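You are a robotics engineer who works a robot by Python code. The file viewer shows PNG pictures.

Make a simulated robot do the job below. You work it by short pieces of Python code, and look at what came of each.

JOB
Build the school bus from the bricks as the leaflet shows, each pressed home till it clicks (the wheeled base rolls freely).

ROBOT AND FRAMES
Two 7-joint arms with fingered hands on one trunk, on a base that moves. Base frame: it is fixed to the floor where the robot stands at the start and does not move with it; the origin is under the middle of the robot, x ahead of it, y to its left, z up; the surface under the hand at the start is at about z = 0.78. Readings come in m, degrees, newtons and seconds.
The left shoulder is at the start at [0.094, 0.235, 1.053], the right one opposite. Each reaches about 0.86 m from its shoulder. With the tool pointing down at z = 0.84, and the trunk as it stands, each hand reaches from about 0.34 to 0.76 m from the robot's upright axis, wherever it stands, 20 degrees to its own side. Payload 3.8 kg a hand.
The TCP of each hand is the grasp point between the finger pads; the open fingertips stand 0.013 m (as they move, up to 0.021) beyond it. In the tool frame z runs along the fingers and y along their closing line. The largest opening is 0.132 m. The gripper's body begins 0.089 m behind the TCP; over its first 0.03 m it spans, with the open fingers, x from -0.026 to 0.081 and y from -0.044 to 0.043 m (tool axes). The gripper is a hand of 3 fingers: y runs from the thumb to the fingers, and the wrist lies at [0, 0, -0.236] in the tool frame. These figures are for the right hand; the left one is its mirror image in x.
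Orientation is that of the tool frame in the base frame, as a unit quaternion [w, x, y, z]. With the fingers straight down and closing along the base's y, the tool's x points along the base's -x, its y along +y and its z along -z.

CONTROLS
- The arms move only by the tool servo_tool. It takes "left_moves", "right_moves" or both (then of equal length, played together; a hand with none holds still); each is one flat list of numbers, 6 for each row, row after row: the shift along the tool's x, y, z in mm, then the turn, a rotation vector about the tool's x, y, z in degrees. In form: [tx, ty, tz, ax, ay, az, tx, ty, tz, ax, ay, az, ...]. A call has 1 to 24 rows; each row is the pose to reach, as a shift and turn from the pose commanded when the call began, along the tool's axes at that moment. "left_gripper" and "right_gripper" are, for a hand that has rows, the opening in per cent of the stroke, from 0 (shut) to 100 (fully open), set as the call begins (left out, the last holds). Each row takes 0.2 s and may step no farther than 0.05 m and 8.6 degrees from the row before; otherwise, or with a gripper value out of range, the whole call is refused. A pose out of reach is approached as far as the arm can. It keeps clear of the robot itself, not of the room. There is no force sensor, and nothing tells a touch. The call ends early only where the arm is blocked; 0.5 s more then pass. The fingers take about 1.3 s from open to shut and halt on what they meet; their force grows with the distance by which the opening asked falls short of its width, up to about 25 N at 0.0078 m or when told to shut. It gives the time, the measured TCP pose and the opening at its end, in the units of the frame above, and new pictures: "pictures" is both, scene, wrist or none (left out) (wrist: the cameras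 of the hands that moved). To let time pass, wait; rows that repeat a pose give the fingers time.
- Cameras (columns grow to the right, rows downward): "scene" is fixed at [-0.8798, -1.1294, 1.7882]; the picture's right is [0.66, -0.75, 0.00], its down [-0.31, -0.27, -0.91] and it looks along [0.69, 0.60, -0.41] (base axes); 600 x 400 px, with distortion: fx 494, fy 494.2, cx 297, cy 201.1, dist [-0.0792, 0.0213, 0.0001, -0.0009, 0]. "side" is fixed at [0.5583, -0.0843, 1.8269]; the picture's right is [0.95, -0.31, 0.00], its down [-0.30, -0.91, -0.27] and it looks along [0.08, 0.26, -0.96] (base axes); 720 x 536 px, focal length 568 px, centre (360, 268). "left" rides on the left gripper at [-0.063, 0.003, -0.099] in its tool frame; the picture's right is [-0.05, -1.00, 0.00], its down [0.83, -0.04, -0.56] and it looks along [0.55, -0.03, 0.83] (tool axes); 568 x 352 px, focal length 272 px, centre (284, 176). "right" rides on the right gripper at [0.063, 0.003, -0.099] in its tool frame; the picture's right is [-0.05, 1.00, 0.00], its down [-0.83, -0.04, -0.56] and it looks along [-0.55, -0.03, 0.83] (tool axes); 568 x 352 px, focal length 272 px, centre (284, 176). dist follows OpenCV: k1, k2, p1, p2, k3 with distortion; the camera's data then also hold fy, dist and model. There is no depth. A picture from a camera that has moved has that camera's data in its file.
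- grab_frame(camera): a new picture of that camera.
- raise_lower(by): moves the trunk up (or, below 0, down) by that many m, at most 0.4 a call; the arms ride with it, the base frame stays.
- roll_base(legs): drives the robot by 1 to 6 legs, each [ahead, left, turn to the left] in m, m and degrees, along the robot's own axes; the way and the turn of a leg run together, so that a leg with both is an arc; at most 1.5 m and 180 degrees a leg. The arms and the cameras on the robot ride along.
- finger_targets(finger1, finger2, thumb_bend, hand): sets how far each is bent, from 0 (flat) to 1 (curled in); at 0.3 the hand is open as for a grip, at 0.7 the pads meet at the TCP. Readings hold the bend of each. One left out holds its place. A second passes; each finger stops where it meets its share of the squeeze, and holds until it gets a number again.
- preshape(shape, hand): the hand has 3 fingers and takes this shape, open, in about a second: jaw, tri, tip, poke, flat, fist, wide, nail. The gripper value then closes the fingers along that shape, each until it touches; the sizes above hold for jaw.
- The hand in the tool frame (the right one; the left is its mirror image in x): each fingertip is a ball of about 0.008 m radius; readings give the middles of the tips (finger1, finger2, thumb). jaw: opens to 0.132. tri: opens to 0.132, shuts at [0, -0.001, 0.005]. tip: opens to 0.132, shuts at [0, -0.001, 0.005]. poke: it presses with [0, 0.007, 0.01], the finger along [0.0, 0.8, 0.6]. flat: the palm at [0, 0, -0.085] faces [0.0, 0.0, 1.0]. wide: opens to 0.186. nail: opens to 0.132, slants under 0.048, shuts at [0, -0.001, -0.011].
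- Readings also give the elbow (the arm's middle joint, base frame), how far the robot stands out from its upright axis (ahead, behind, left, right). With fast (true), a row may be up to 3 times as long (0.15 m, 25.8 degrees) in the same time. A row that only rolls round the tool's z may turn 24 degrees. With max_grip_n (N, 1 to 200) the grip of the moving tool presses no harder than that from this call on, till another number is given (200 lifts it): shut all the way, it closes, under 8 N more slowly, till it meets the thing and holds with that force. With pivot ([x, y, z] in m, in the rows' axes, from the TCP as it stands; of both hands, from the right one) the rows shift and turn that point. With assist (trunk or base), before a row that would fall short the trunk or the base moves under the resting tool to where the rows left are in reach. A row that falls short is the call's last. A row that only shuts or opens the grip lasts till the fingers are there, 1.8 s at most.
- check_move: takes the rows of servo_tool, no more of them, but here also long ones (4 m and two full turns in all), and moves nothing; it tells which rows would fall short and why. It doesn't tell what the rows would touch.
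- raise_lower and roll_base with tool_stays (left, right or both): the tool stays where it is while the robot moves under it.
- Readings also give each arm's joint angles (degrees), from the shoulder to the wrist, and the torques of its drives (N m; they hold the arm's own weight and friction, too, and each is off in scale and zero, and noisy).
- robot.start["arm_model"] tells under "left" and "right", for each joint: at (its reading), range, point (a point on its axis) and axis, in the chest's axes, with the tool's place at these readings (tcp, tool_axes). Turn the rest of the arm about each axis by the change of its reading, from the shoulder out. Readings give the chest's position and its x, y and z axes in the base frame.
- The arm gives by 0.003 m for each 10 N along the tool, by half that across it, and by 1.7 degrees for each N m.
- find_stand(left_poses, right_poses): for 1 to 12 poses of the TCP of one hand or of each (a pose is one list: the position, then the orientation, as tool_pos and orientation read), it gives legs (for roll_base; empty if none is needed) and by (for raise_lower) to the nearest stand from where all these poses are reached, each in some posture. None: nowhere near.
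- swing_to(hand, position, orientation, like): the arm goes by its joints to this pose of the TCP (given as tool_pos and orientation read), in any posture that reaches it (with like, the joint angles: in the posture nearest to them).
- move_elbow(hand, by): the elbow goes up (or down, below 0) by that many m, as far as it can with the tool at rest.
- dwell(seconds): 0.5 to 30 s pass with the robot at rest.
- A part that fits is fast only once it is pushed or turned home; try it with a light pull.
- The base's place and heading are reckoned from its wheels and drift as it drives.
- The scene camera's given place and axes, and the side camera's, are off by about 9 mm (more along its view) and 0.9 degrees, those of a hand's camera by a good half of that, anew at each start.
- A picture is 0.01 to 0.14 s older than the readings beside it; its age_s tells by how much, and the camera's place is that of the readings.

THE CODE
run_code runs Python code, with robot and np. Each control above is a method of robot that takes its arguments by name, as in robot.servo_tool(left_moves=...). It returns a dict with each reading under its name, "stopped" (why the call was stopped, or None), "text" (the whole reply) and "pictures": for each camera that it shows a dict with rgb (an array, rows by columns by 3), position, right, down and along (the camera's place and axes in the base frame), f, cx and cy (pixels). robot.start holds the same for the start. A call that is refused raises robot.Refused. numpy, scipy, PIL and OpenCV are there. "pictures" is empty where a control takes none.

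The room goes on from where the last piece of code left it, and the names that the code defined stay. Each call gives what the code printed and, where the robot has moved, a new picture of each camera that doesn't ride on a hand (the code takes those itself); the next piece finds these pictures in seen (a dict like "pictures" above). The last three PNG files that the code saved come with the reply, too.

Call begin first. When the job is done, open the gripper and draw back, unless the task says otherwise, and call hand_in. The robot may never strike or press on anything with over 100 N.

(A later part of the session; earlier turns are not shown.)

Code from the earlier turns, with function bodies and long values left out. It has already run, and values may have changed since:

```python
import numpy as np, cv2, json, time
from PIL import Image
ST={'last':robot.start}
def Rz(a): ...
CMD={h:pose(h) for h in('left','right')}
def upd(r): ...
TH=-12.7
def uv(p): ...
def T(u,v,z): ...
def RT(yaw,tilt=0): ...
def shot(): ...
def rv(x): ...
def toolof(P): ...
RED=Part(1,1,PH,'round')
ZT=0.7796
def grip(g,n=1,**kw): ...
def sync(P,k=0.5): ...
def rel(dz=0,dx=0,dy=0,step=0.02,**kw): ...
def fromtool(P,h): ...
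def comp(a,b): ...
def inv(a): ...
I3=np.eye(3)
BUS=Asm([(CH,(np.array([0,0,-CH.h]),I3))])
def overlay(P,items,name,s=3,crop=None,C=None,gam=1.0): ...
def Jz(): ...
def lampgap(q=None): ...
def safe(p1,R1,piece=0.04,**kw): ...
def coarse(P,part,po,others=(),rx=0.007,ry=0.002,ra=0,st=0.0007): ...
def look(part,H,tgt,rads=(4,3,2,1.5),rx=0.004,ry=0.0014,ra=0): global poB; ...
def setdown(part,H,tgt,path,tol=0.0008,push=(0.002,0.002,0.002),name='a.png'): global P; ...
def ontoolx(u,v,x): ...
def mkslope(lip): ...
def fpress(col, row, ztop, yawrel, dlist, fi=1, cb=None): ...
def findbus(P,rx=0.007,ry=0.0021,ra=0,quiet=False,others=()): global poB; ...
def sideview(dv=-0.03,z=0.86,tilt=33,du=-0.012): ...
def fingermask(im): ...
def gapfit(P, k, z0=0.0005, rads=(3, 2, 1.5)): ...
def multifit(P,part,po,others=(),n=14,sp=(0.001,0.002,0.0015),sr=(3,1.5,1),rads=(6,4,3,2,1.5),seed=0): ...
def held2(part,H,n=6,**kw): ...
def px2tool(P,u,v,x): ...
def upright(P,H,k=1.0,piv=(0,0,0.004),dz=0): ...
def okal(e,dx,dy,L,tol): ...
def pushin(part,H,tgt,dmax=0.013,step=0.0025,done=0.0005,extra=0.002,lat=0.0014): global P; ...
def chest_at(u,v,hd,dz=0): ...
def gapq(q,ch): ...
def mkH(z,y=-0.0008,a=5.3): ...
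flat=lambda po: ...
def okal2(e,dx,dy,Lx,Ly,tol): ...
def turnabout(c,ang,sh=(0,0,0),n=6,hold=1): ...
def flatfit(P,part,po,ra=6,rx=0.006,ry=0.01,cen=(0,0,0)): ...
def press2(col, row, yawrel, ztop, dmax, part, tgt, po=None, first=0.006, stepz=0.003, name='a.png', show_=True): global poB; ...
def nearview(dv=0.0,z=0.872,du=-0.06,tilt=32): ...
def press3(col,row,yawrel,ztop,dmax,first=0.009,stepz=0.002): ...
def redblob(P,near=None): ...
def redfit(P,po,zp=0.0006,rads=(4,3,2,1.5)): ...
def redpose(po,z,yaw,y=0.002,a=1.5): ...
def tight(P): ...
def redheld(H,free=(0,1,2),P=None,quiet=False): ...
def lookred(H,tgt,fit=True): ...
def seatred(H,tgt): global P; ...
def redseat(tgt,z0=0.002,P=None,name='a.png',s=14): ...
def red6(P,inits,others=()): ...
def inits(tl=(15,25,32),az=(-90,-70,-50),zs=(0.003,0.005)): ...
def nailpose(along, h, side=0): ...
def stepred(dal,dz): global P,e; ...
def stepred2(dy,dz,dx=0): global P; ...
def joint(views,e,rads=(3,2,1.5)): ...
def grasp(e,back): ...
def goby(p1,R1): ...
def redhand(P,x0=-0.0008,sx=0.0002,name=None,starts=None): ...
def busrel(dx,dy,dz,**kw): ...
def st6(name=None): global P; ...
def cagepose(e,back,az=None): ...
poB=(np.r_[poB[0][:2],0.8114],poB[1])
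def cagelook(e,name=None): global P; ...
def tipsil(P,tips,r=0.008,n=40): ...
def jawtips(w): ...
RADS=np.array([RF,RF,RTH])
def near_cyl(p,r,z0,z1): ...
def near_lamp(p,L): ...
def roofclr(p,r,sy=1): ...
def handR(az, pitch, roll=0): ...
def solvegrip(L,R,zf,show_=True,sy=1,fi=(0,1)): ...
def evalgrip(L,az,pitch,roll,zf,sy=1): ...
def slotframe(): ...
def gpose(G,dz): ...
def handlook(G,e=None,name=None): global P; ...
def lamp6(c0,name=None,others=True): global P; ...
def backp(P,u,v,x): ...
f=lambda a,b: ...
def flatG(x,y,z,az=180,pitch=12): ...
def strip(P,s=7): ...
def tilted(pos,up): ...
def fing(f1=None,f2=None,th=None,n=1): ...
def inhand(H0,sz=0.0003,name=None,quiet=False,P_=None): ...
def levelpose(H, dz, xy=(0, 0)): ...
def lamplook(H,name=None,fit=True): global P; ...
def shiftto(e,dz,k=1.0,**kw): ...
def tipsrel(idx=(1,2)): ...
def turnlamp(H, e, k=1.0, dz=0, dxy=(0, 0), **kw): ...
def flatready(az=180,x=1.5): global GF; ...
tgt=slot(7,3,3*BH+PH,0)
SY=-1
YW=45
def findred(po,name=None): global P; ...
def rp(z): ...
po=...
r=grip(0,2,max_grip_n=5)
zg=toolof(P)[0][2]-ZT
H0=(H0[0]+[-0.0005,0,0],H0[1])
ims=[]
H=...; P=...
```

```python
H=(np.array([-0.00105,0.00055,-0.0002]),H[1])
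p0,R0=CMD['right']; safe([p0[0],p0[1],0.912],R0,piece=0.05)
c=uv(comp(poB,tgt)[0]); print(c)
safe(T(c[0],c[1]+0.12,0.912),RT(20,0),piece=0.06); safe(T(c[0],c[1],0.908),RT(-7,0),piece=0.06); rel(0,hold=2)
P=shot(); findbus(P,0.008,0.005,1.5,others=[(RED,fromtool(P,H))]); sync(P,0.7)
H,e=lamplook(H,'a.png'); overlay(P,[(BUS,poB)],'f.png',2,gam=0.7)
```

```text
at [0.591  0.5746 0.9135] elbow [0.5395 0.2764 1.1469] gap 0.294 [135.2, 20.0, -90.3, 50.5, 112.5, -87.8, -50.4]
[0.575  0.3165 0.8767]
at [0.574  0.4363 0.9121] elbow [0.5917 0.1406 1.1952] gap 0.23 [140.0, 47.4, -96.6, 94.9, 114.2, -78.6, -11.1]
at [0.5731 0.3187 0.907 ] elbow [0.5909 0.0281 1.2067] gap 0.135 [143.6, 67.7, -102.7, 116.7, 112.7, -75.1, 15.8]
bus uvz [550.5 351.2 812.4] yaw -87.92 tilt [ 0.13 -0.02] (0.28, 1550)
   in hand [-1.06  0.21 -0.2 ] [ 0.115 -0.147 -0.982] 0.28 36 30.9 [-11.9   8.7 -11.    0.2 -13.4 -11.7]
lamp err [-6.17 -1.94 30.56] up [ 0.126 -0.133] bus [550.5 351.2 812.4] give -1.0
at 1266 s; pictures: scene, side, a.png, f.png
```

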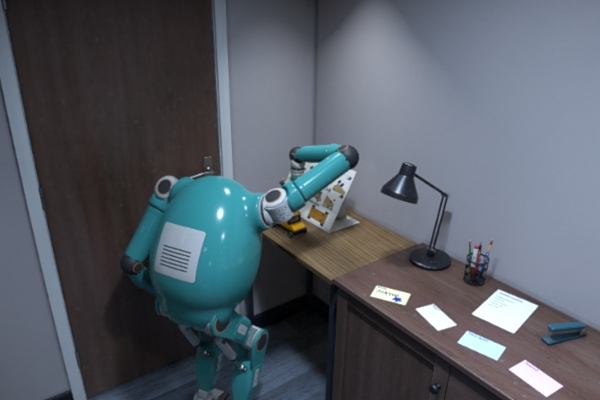

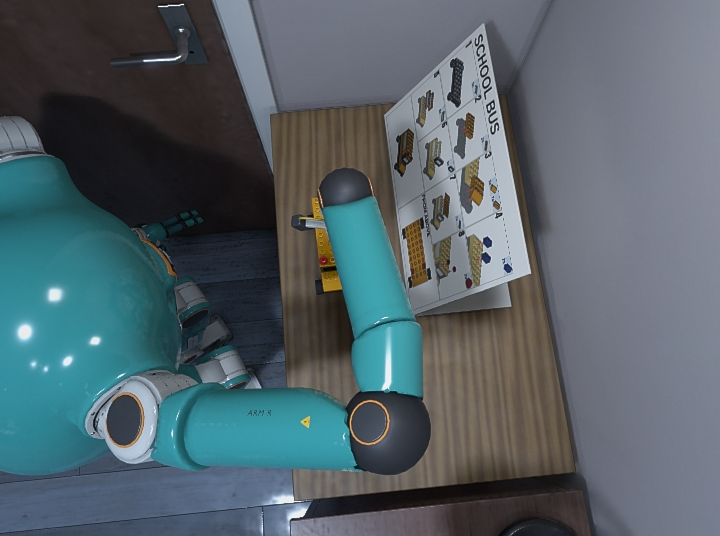

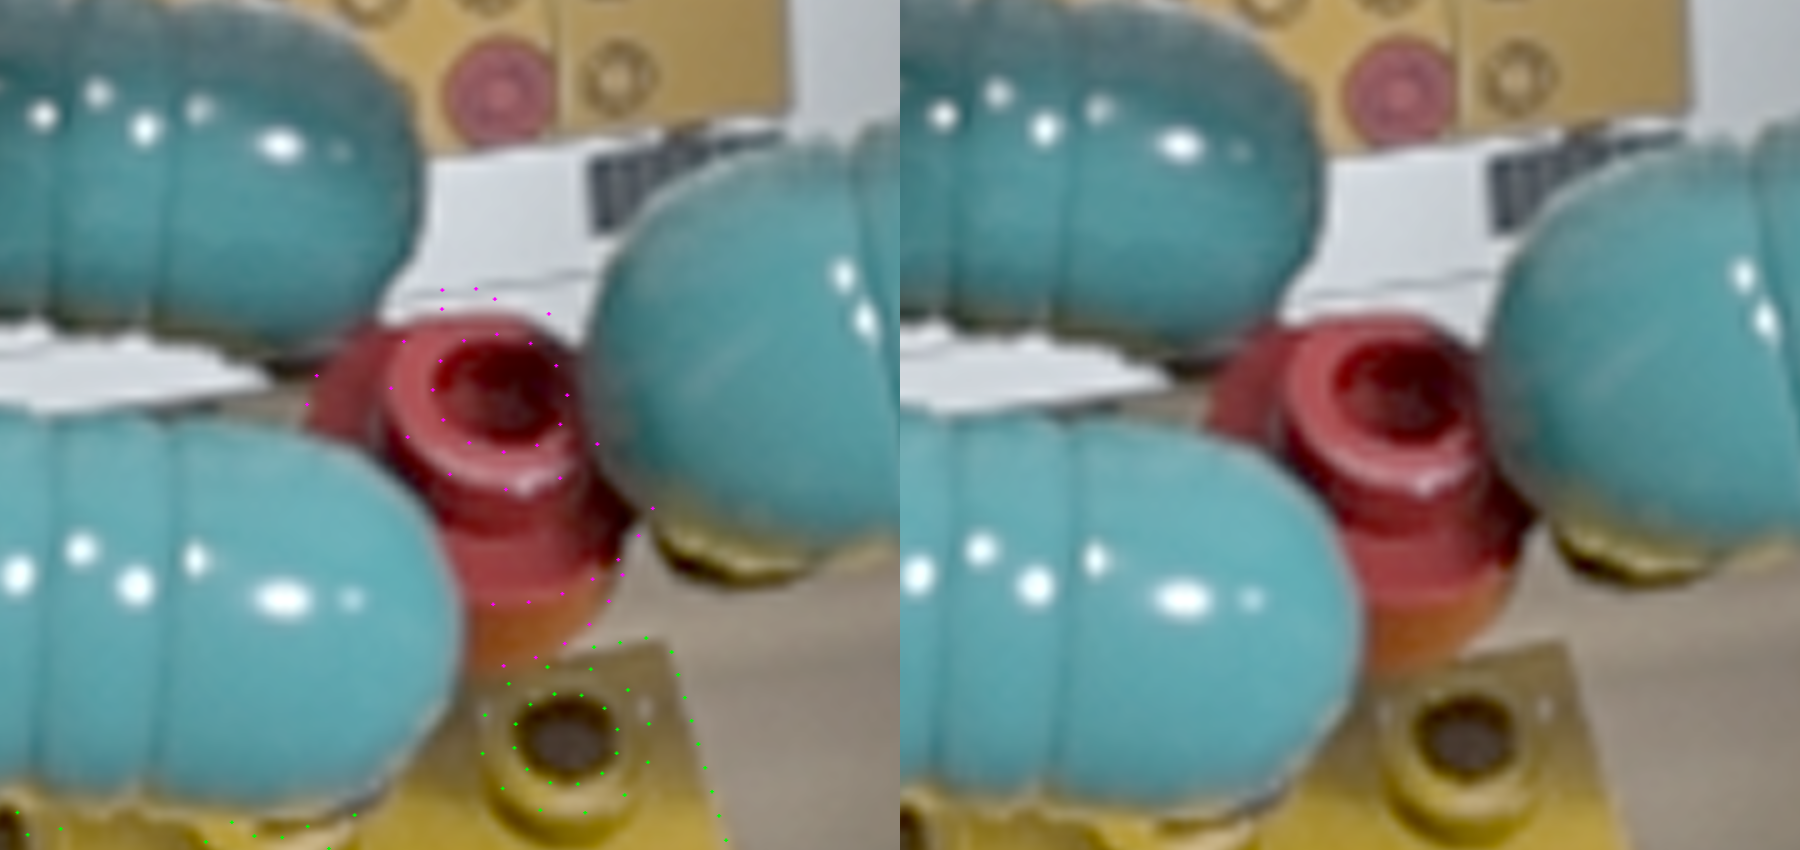

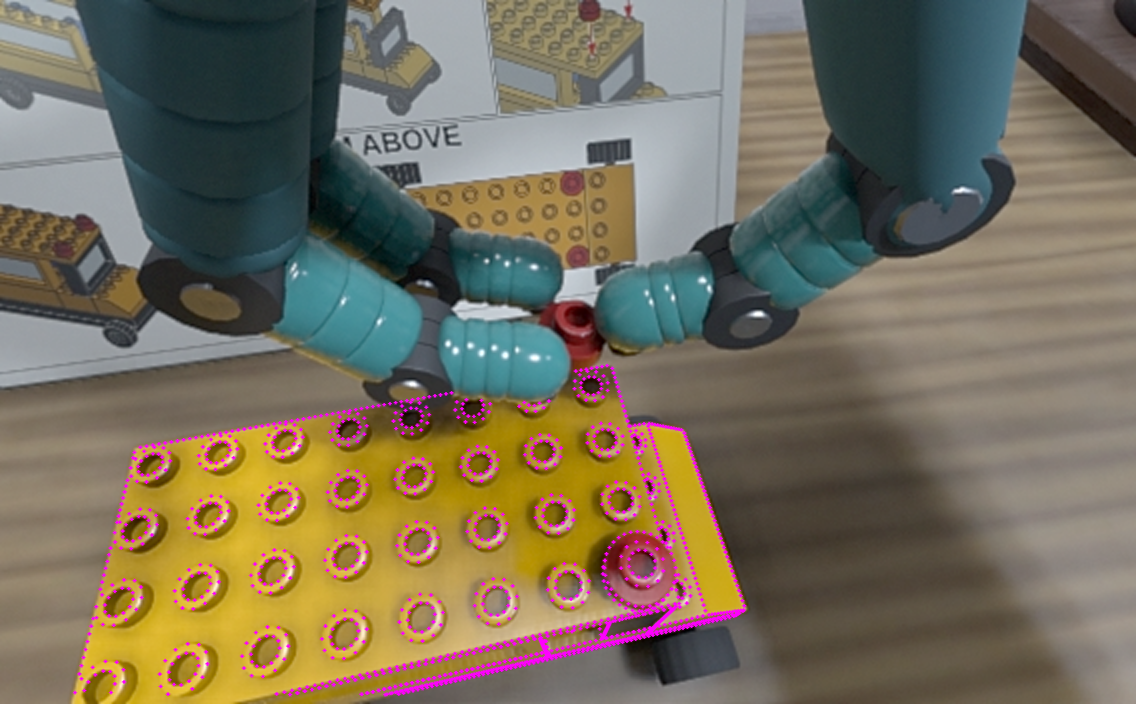

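```python
def tipsrel(idx=(0,1,2)):
    h=comp(inv(comp(poB,(tgt[0],I3))),toolof(P)); t=np.array(ST['last']['right_fingertips'])+[-0.00035,0,0]
    w=(h[0]+t@h[1].T)*1000; print('   tips',w[list(idx)].round(1).tolist(),'clr',[round(float(roofclr(w[i],RADS[i],SY)),1) for i in idx])
goby(*levelpose(H,0.016)); H,e=lamplook(H); tipsrel()
goby(*levelpose(H,0.009)); H,e=lamplook(H); tipsrel()
shiftto(e,0.0062,0.8); H,e=lamplook(H,'a.png'); tipsrel(); H1,img=redhand(shot())
```

```text
in hand [-0.67  0.35 -0.19] [ 0.07  -0.156 -0.985] 0.32 34 29.8 [-11.9   8.7  -9.5   0.2 -13.4 -11.7]
lamp err [ 1.11 -0.2  17.22] up [0.023 0.043] bus [551.8 351.5 812.2] give 0.2
   tips [[-10.1, -9.9, 27.1], [-6.3, 13.6, 23.9], [13.1, -1.2, 30.5]] clr [15.1, 15.0, 21.5]
   in hand [-0.61  0.41 -0.19] [ 0.065 -0.158 -0.985] 0.22 33 29.6 [-11.9   8.7  -9.5   0.2 -13.4 -11.7]
lamp err [ 0.25 -0.23  9.82] up [0.002 0.001] bus [551.7 351.7 811.1] give 1.0
   tips [[-11.1, -10.3, 18.9], [-7.3, 13.3, 16.9], [12.0, -1.7, 23.4]] clr [6.9, 9.0, 14.9]
   in hand [-0.66  0.35 -0.18] [ 0.069 -0.156 -0.985] 0.26 34 31.4 [-11.9   8.7  -9.5   0.2 -13.4 -11.7]
lamp err [ 0.18 -0.16  5.79] up [-0.001 -0.002] bus [551.2 350.7 811.3] give 0.6
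   tips [[-12.6, -9.9, 16.1], [-7.4, 13.4, 12.9], [11.9, -1.7, 19.3]] clr [4.1, 6.1, 11.0]
in tool [-0.86  0.39  0.36] up [ 2.88 -8.91] xaxis [-0.9987 -0.0039 -0.0503] 0.23 34 32.2 w 0.0033
at 1269 s; pictures: scene, side, a.png
```

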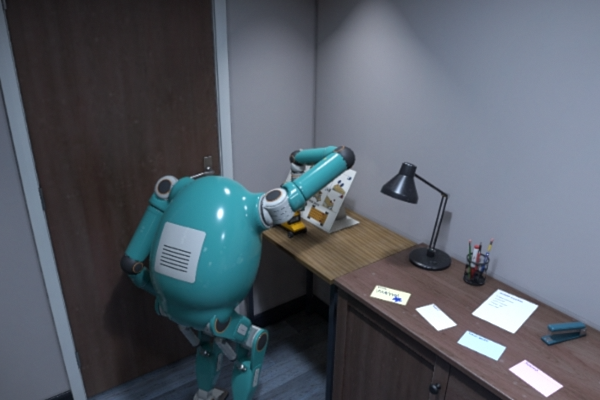

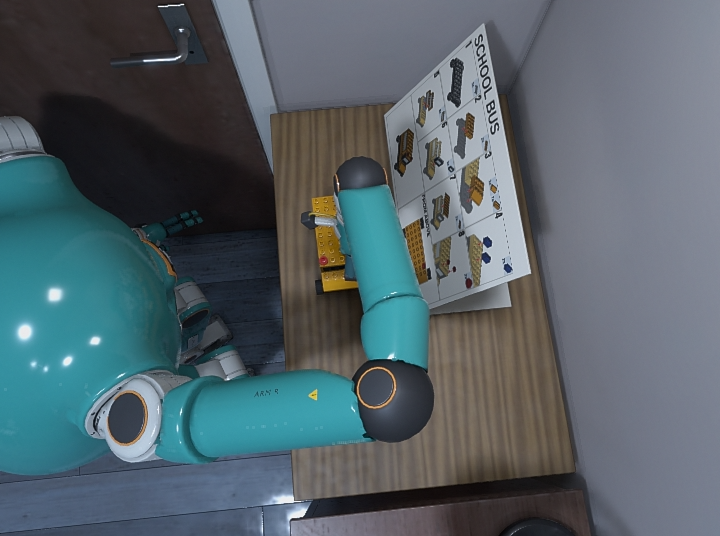

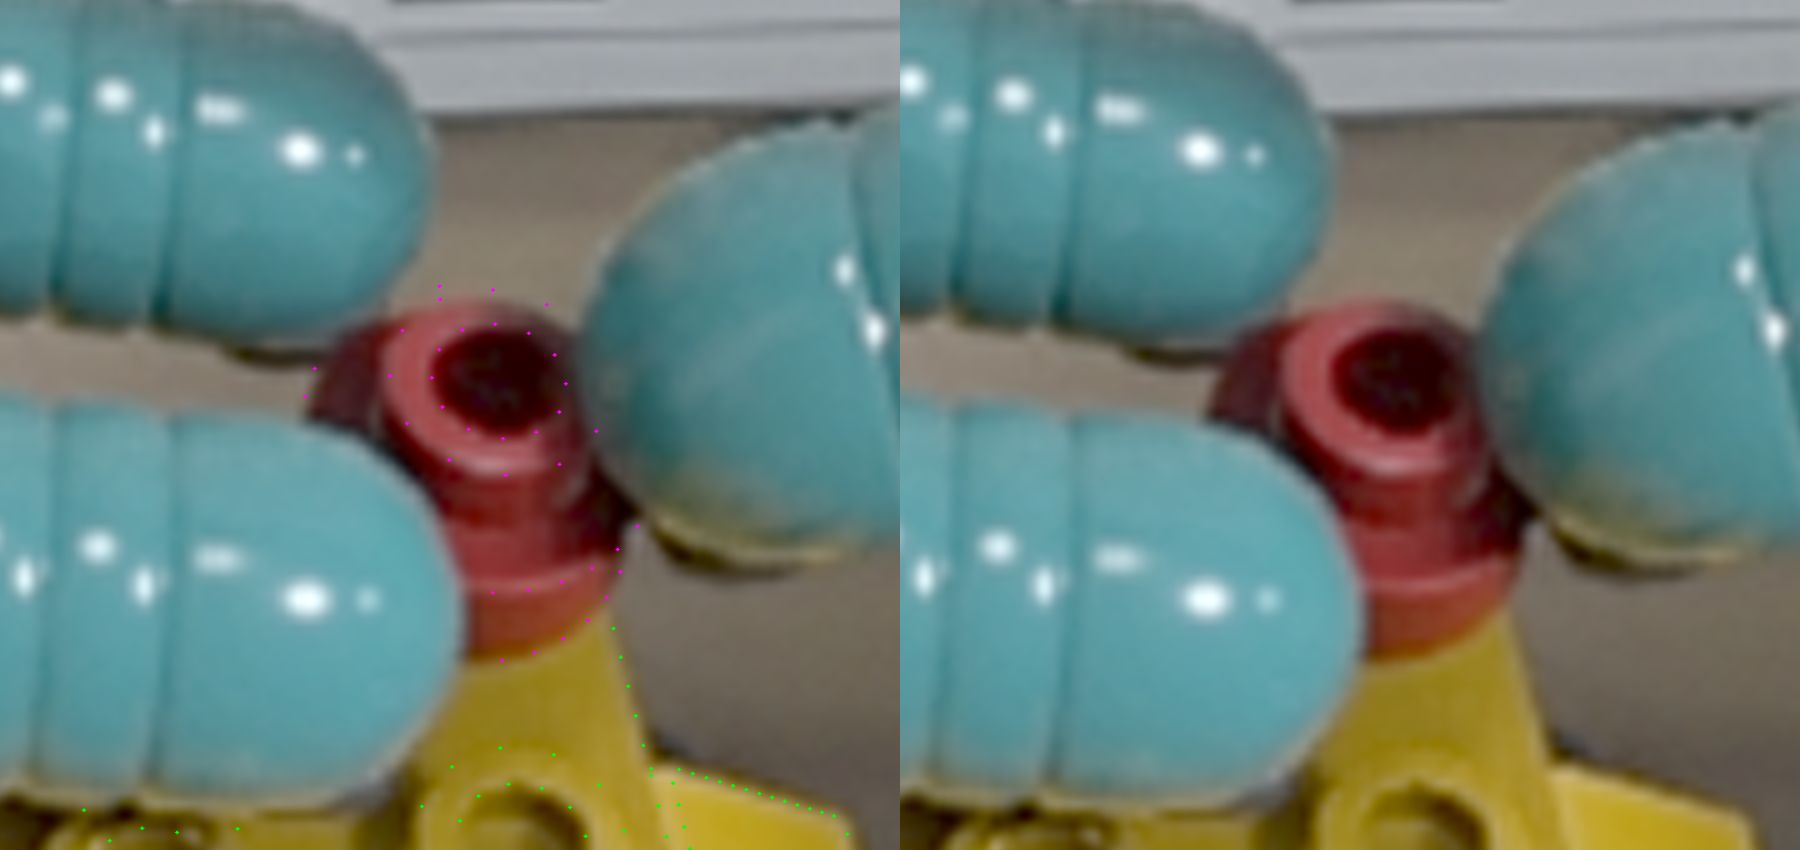

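```python
ims=[]
for k in range(6):
    tz=0.0046 if k==0 else 0.0035
    if np.linalg.norm(e[0][:2])>0.0007 and e[0][2]>0.0042: tz=0.0048
    shiftto(e,tz,0.6); H,e=lamplook(H,'b.png'); ims.append(strip(P,5))
    if e[0][2]<0.0039 and np.linalg.norm(e[0][:2])<0.0007: break
tipsrel(); Image.fromarray(np.hstack(ims)).save('a.png')
```

```text
in hand [-0.64  0.32 -0.18] [ 0.064 -0.15  -0.987] 0.24 35 31.6 [-11.9   8.7  -9.5   0.2 -13.4 -11.7]
lamp err [-0.42  0.32  4.9 ] up [-0.005  0.003] bus [551.3 352.  812.3] give 0.9
   in hand [-0.73  0.3  -0.17] [ 0.079 -0.15  -0.985] 0.3 33 30.9 [-11.9   8.7  -9.5   0.2 -13.4 -11.7]
lamp err [-0.37  0.18  4.8 ] up [-0.007 -0.013] bus [551.4 351.4 812.2] give 2.3
   in hand [-0.76  0.33 -0.17] [ 0.085 -0.152 -0.985] 0.21 33 30.2 [-12.    9.  -11.7   0.2 -13.4 -11.7]
lamp err [-0.41  0.15  4.64] up [-0.007 -0.019] bus [551.3 351.6 812.2] give 3.4
   in hand [-0.98  0.42 -0.16] [ 0.117 -0.148 -0.982] 0.28 34 29.3 [-12.    9.  -11.7   0.2 -13.4 -12.3]
lamp err [-0.33  0.09  4.07] up [-0.015 -0.05 ] bus [551.2 351.2 811.4] give 4.0
   in hand [-1.01  0.39 -0.16] [ 0.118 -0.148 -0.982] 0.23 36 30.5 [-12.    9.  -11.7   0.2 -13.4 -12.3]
lamp err [-0.29  0.09  4.07] up [-0.015 -0.052] bus [551.8 350.2 812.2] give 4.6
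   in hand [-0.98  0.47 -0.15] [ 0.12  -0.145 -0.982] 0.29 38 32.0 [-12.    9.  -11.7   0.2 -13.4 -12.3]
lamp err [-0.44  0.03  3.75] up [-0.019 -0.053] bus [551.1 350.9 812.4] give 4.9
   tips [[-12.7, -9.8, 13.9], [-8.5, 13.6, 13.1], [11.2, -1.8, 17.9]] clr [1.9, 6.0, 9.5]
at 1273 s; pictures: scene, side, b.png, a.png
```

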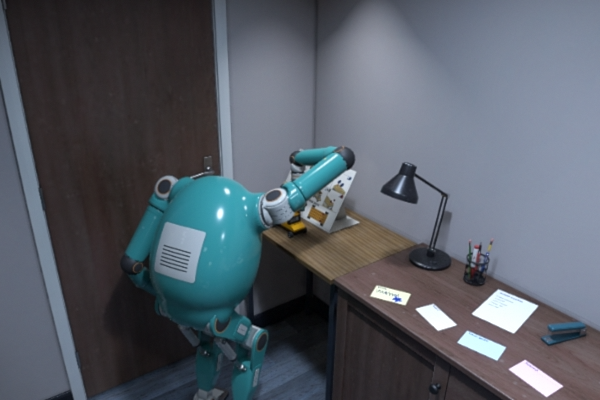

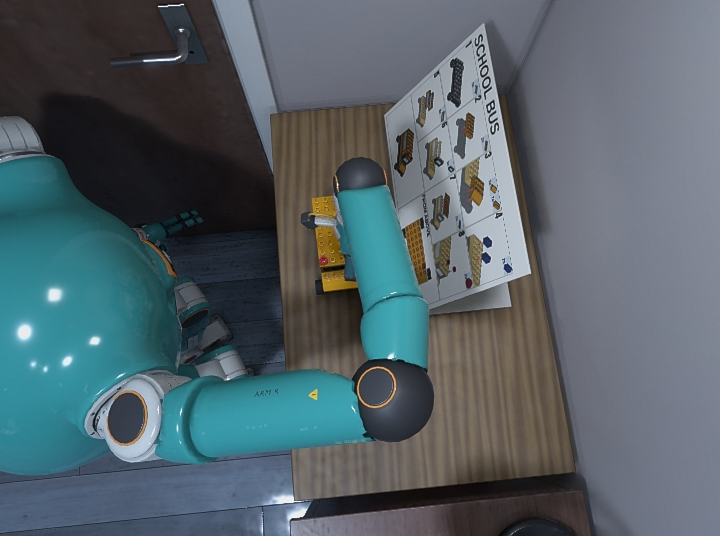

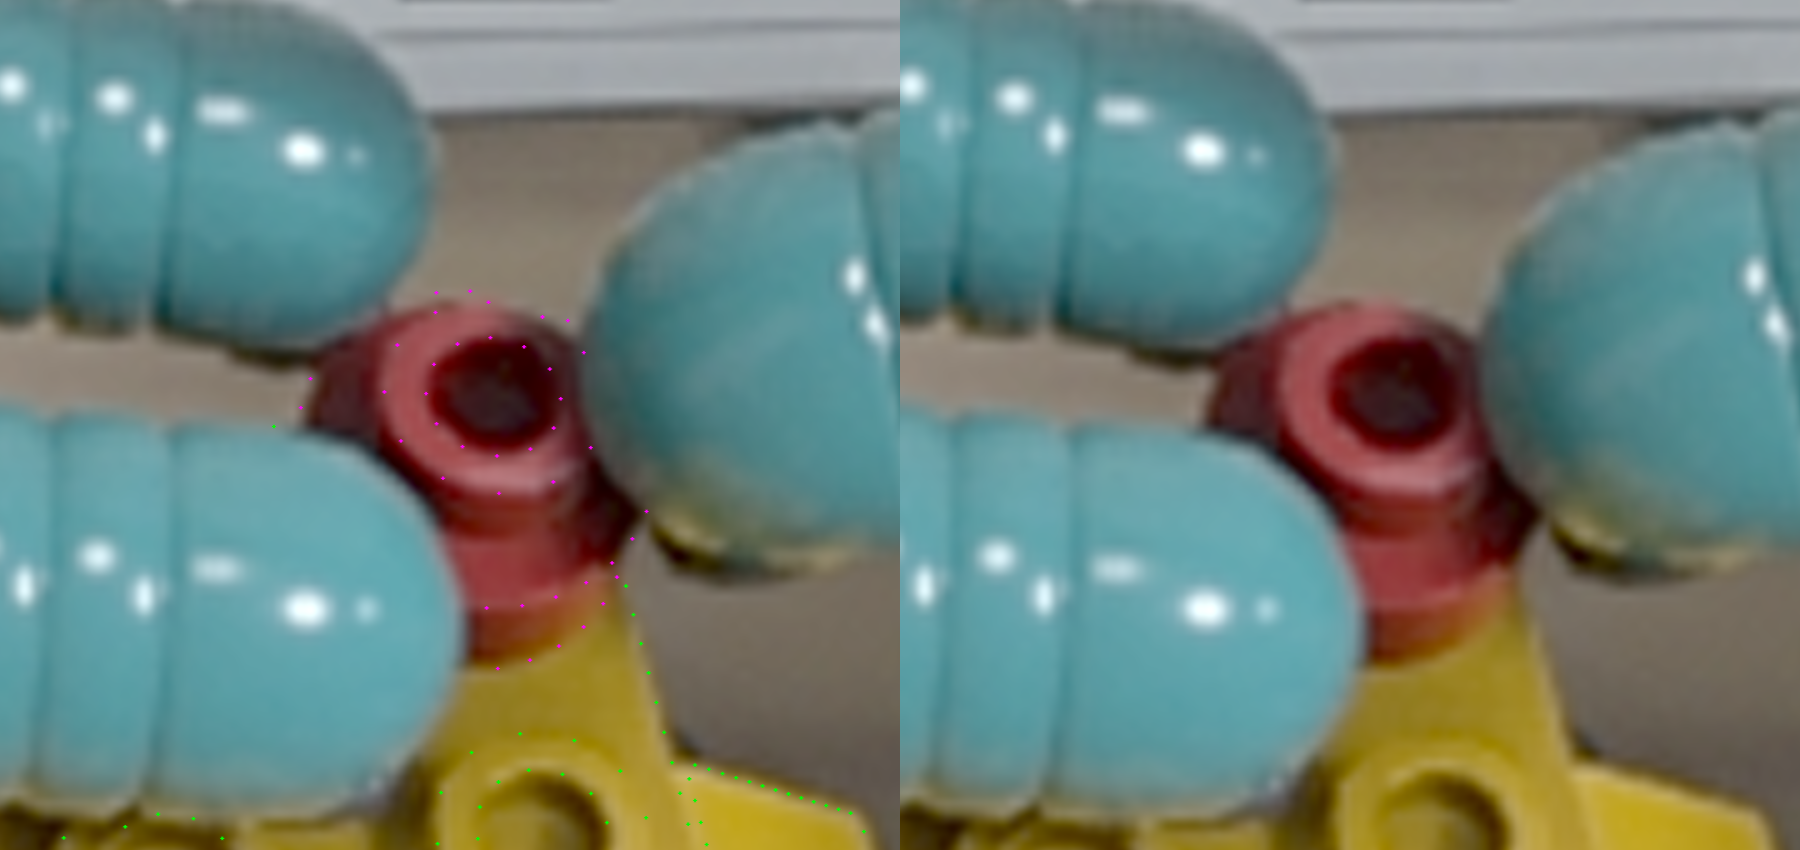

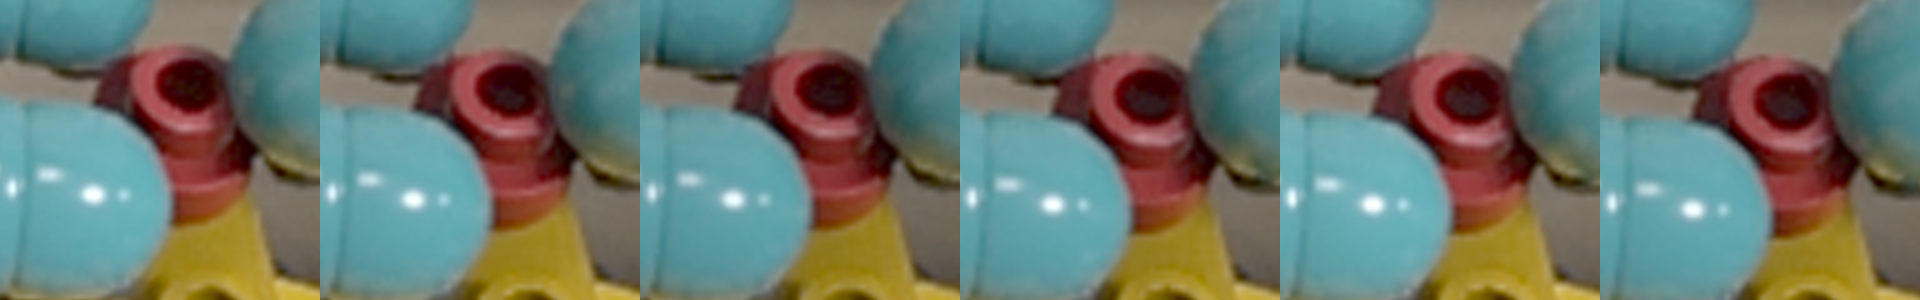

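```python
rel(0.0055,step=0.001,hold=2); H,e=lamplook(H); tipsrel()
# turn so that the lamp leans 4.5 deg to the front
e_=(e[0],rv([0,-np.radians(4.5),0])@e[1])
turnlamp(H,e_,1.0,0.0055-e[0][2],(-0.6*e[0][0],-0.6*e[0][1])); H,e=lamplook(H,'b.png'); tipsrel(); H1,img=redhand(shot())
```

```text
in hand [-0.84  0.36 -0.14] [ 0.1   -0.153 -0.983] 0.26 34 30.2 [-12.4   8.8 -10.6  -0.5 -14.1 -11.4]
lamp err [-0.44 -0.9   5.35] up [-0.008 -0.032] bus [551.5 349.3 812.1] give 0.9
   tips [[-11.9, -10.8, 14.2], [-8.2, 13.1, 13.5], [12.1, -2.1, 18.7]] clr [2.1, 6.1, 10.5]
   in hand [-0.96 -0.   -0.14] [ 0.107 -0.114 -0.988] 0.21 32 29.7 [-12.4   8.8 -10.6  -0.5 -14.1 -11.4]
lamp err [-0.23 -0.69  5.87] up [ 0.039 -0.002] bus [552.4 349.5 812.4] give 1.3
   tips [[-11.3, -10.3, 16.0], [-7.6, 13.5, 14.3], [13.0, -1.5, 18.1]] clr [4.0, 7.1, 10.1]
in tool [-0.87 -0.09 -0.14] up [ 5.67 -6.04] xaxis [-0.9951 -0.0052 -0.0989] 0.23 31 30.1 w 0.0035
at 1276 s; pictures: scene, side, b.png
```

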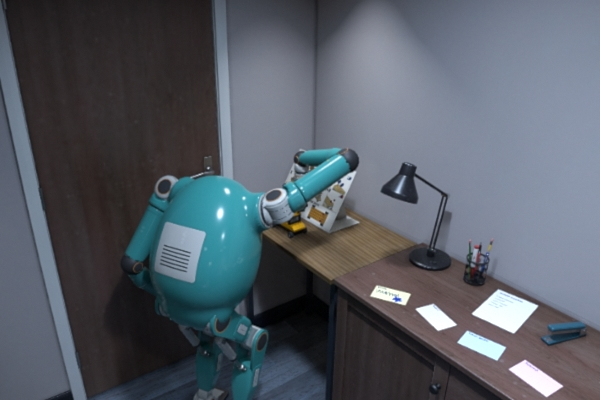

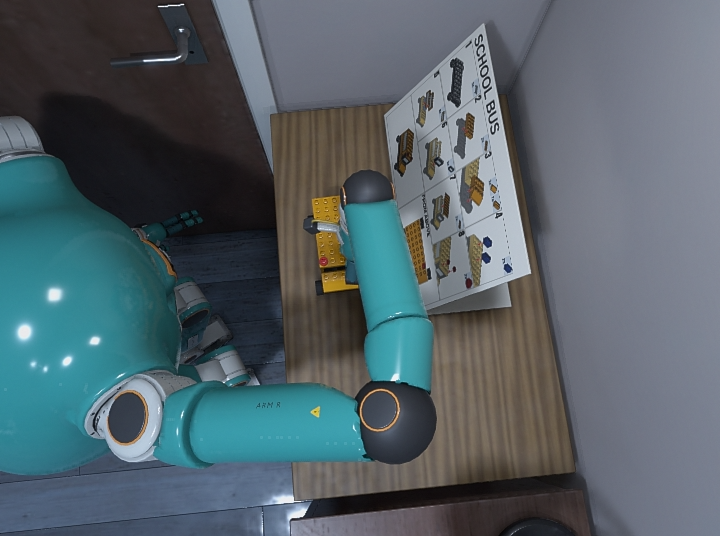

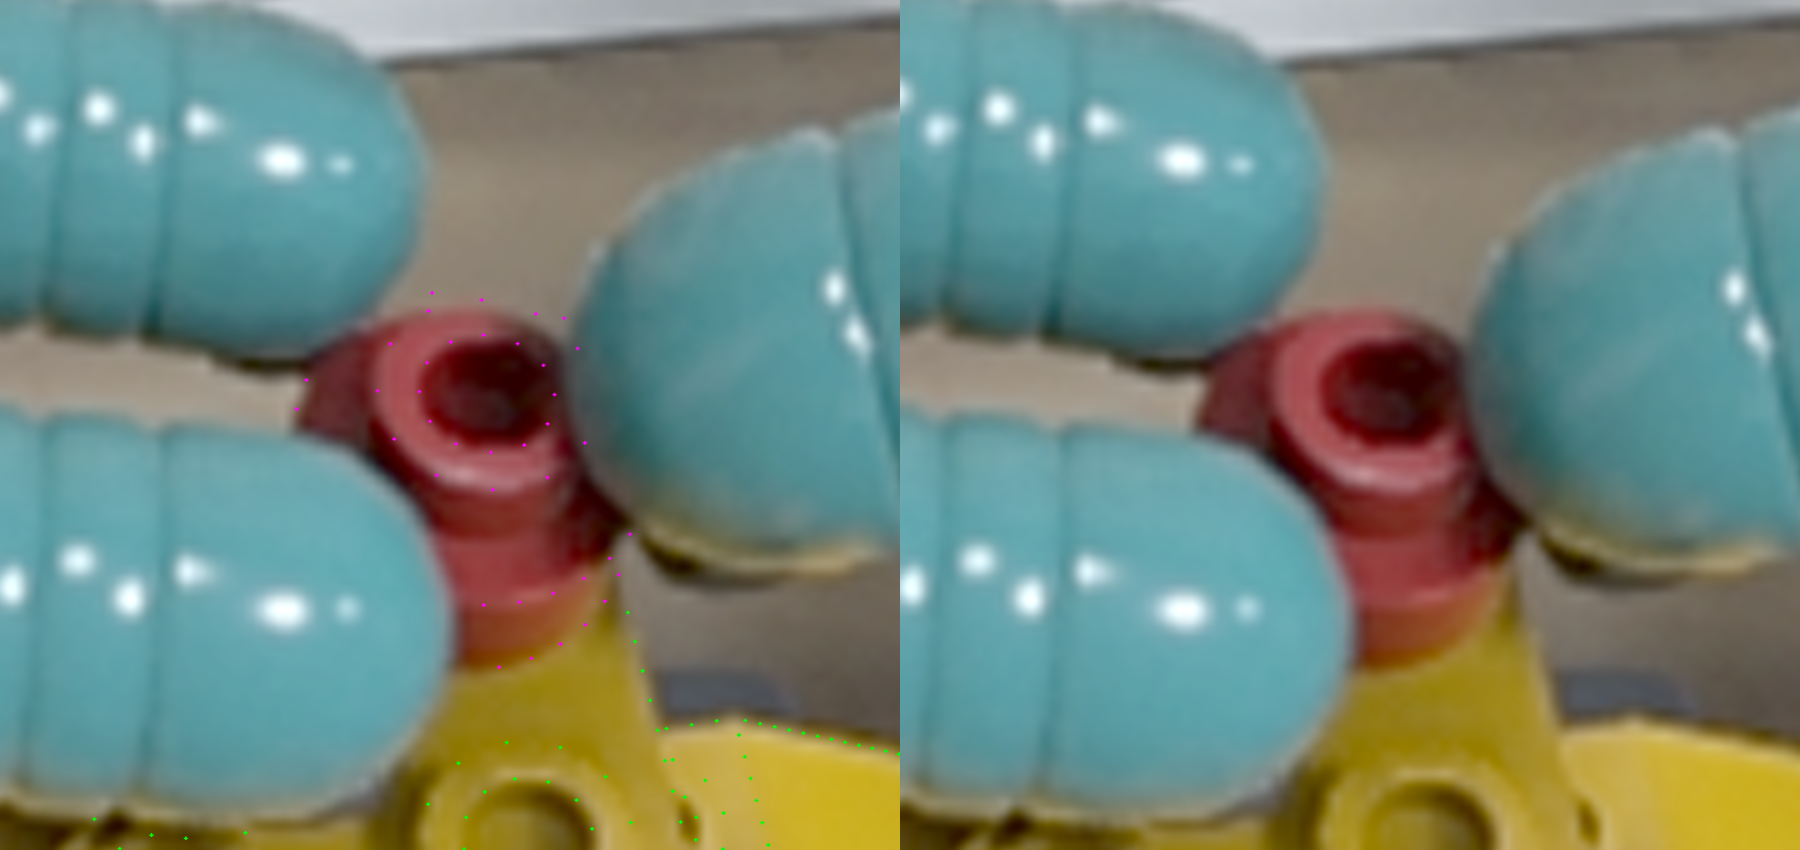

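```python
def give(): return (toolof(P)[0][2]-CMD['right'][0][2]-(poB[0][2]-0.8118))*1000
gs=[]
for k in range(5):
    shiftto(e,0.0052,0.7); H,e=lamplook(H); gs.append(give())
    if np.linalg.norm(e[0][:2])<0.00045: break
g0=np.mean(gs+[1.1]); ims=[]
for k in range(3):
    rel(-0.0008,step=0.0004,hold=2); H,e=lamplook(H,'b.png'); ims.append(strip(P,6))
    if give()-g0>0.8 or e[0][2]<0.0036: break
tipsrel(); print(g0)
```

```text
in hand [-0.79  0.46 -0.13] [ 0.094 -0.158 -0.983] 0.3 32 29.0 [-12.4   8.8 -10.6  -0.5 -14.1 -11.4]
lamp err [-0.03  0.    4.89] up [0.084 0.004] bus [552.  349.7 811.6] give 1.0
   in hand [-0.54  1.08 -0.13] [ 0.077 -0.215 -0.974] 0.18 31 30.2 [-12.4   8.8 -10.6  -0.5 -14.1 -11.4]
lamp err [-0.12  0.23  4.11] up [0.143 0.01 ] bus [552.4 350.  811.7] give 1.0
   in hand [-0.85  0.11 -0.13] [ 0.105 -0.138 -0.985] 0.25 34 31.6 [-12.4   7.8  -9.9  -0.5 -14.1 -11.4]
lamp err [0.44 0.59 3.49] up [ 0.062 -0.004] bus [551.2 350.2 811.9] give 1.2
   tips [[-10.5, -9.0, 13.6], [-5.9, 14.6, 11.3], [13.8, -0.2, 15.8]] clr [2.2, 5.2, 8.1]
1.0452952507982778
at 1279 s; pictures: scene, side, b.png
```

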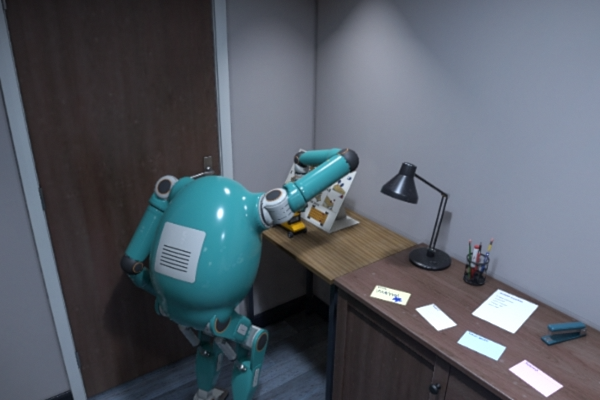

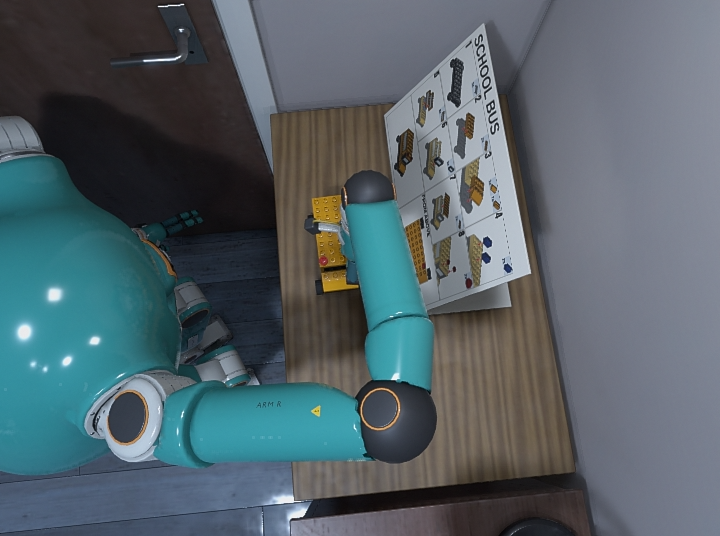

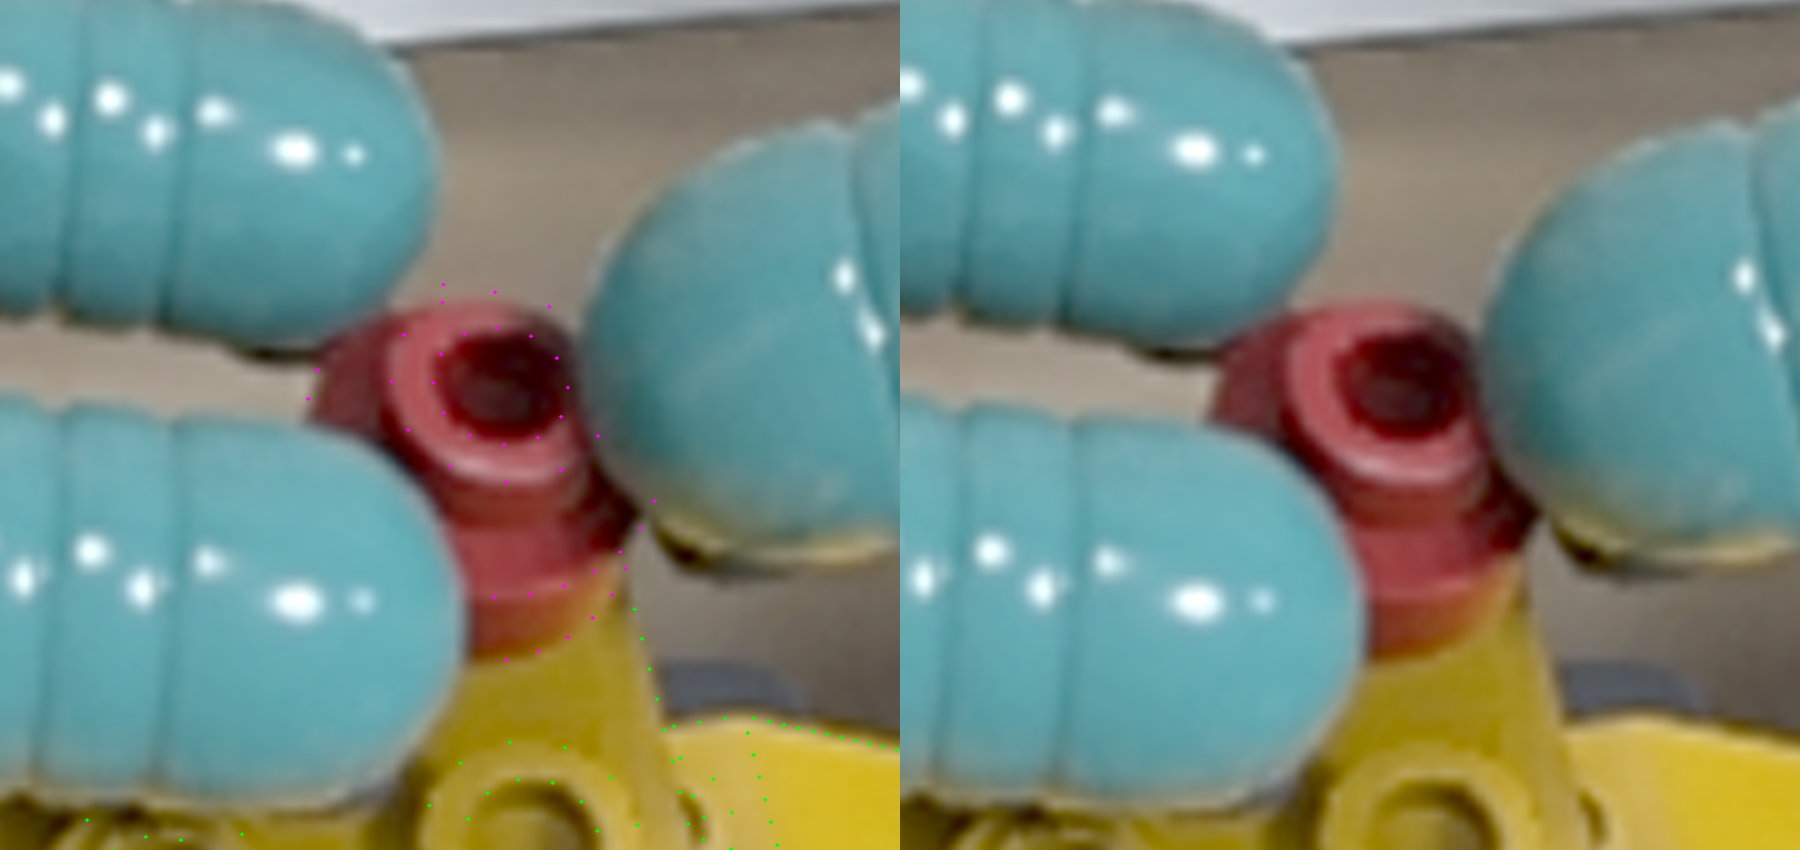

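```python
grip(11,3); P=shot(); findbus(P,0.004,0.0014,quiet=True); ims=[strip(P)]
rel(0.012,step=0.003,hold=1); grip(25,2,max_grip_n=25)
p,e,h=lamp6(comp(poB,(tgt[0]+[0,0,0.0035],I3)),'b.png'); ims.append(strip(P))
Image.fromarray(np.hstack(ims)).save('a.png'); P,x=redseat(tgt,0.003,name=None)
```

```text
rel [0.02 0.75 1.99] up [0.12  0.016 0.993] tilt 6.9 (0.19, 69) 37.4
    in tool [-2.38  1.68 13.07] [ 0.075 -0.191 -0.979] give 1.3 bus [551.4 350.5 812.1] 0.0309 [ 12.1  23.6 -10.  -11.9  24.2 -10.1  -0.7 -26.1 -11.2]
lamp gap 2.74 tilt [-3.8  6.2] 0.27 67 bus uvz [551.4 350.5 812.1] yaw -88.09 tilt [0.03 0.01]
at 1283 s; pictures: scene, side, b.png, a.png
```

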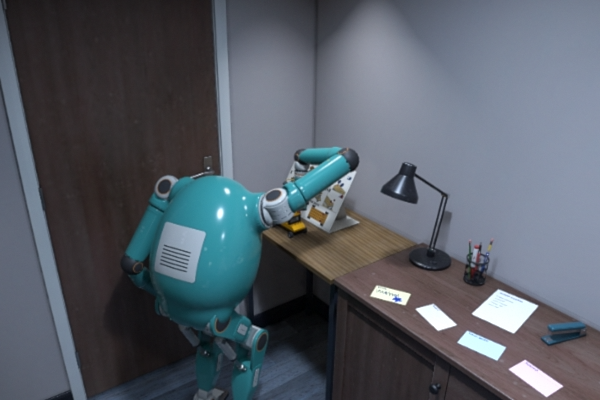

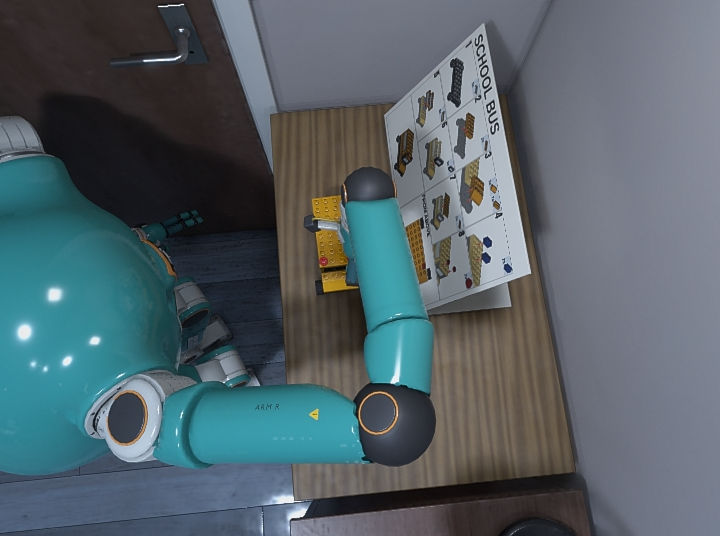

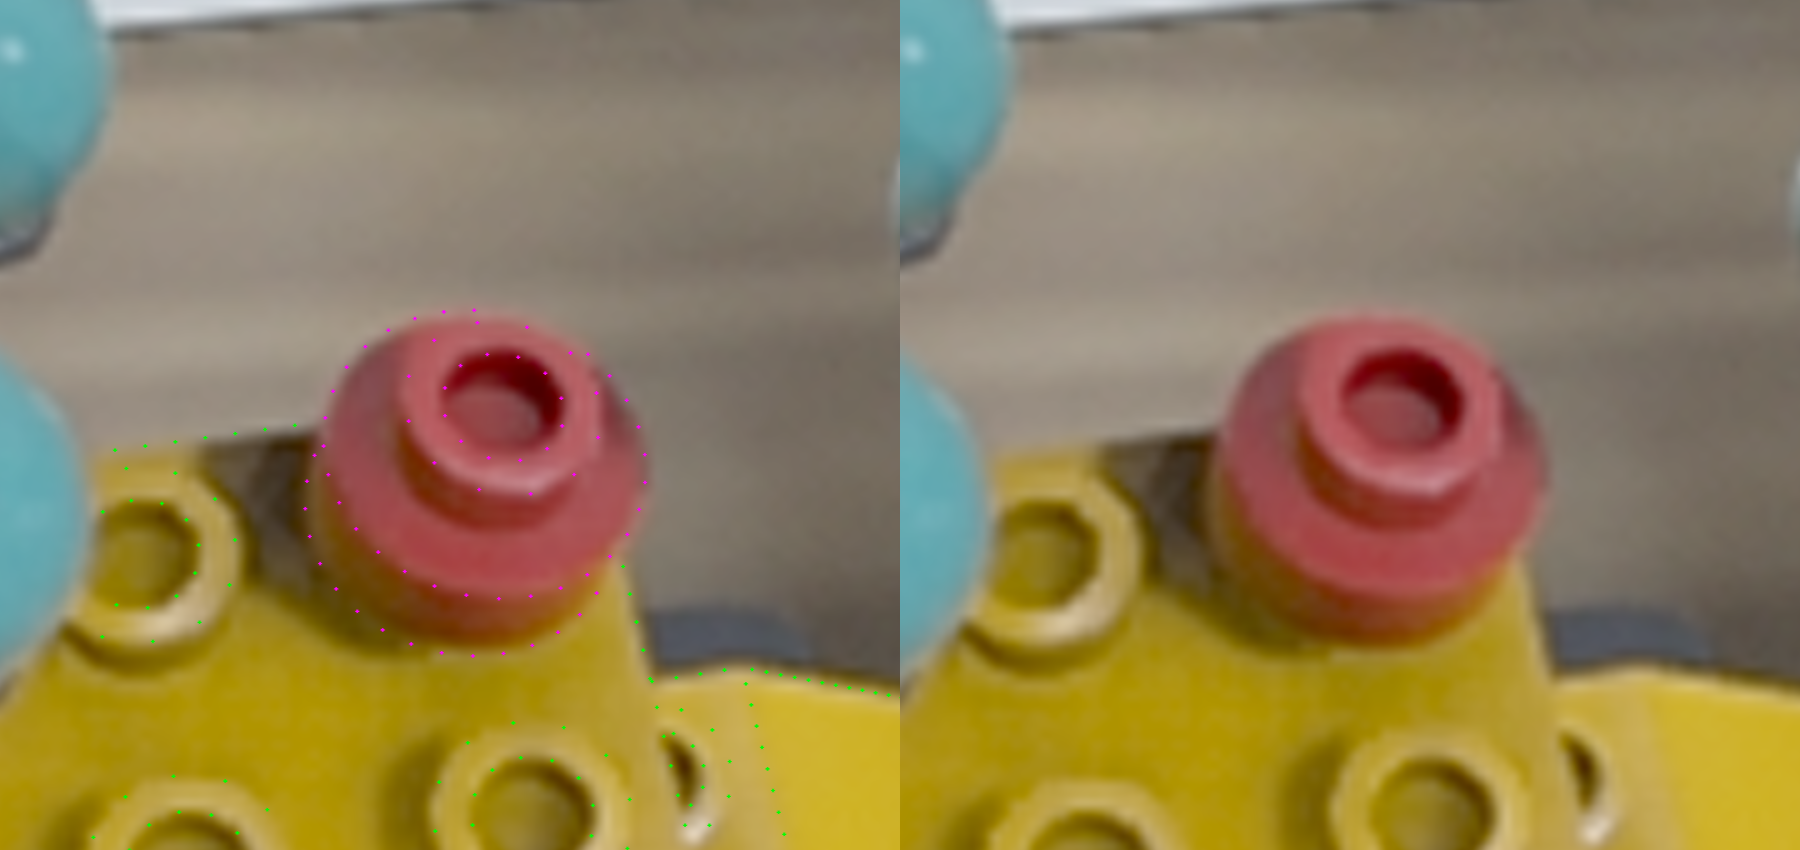

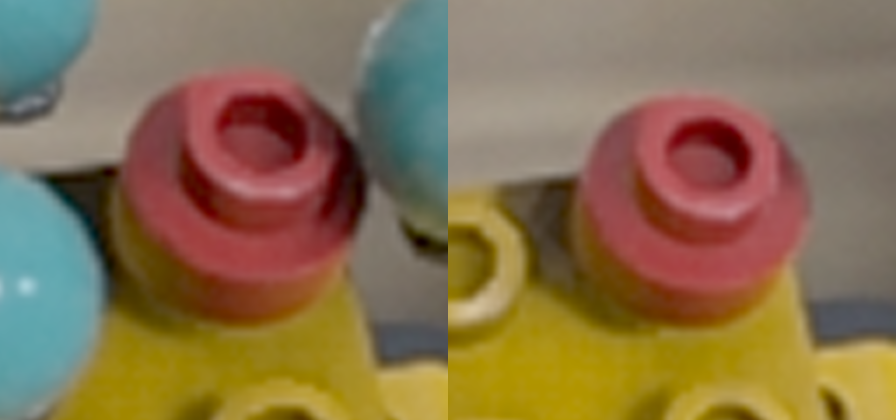

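```python
e1=tilted((0,0.1,3.2),(0.11,0.02))
rel(0.02,step=0.01)
d=flatready(); print(lampgap())
```

```text
at [0.5756 0.3454 0.9222] elbow [ 0.5905 -0.0027  1.1994] gap 0.107 [141.2, 72.6, -98.0, 119.1, 110.4, -67.2, 6.6]
bus uvz [551.2 349.8 812. ] yaw -88.09 tilt [0.07 0.07] (0.32, 1931)
hand err [ 1.57 -0.02 31.02] [ 0.  -0.1 -0. ] bus [551.2 349.8 812. ] -100.8 give 0.3 0.0267 [ 12.   21.4 -11.  -12.4  21.7 -11.3   0.2 -21.6 -13.4]
hand err [-0.41  0.04 21.07] [ 0.4  0.3 -0. ] bus [551.5 349.7 812.4] -100.7 give 0.7 0.0267 [ 12.   21.4 -11.  -12.4  21.7 -11.3   0.2 -21.6 -13.4]
hand err [-0.2   0.06 16.84] [ 0.4  0.3 -0. ] bus [551.8 349.3 812.4] -100.8 give 1.4 0.0267 [ 12.   21.4 -11.  -12.4  21.7 -11.3   0.2 -21.6 -13.4]
0.106
at 1292 s; pictures: scene, side, b.png
```

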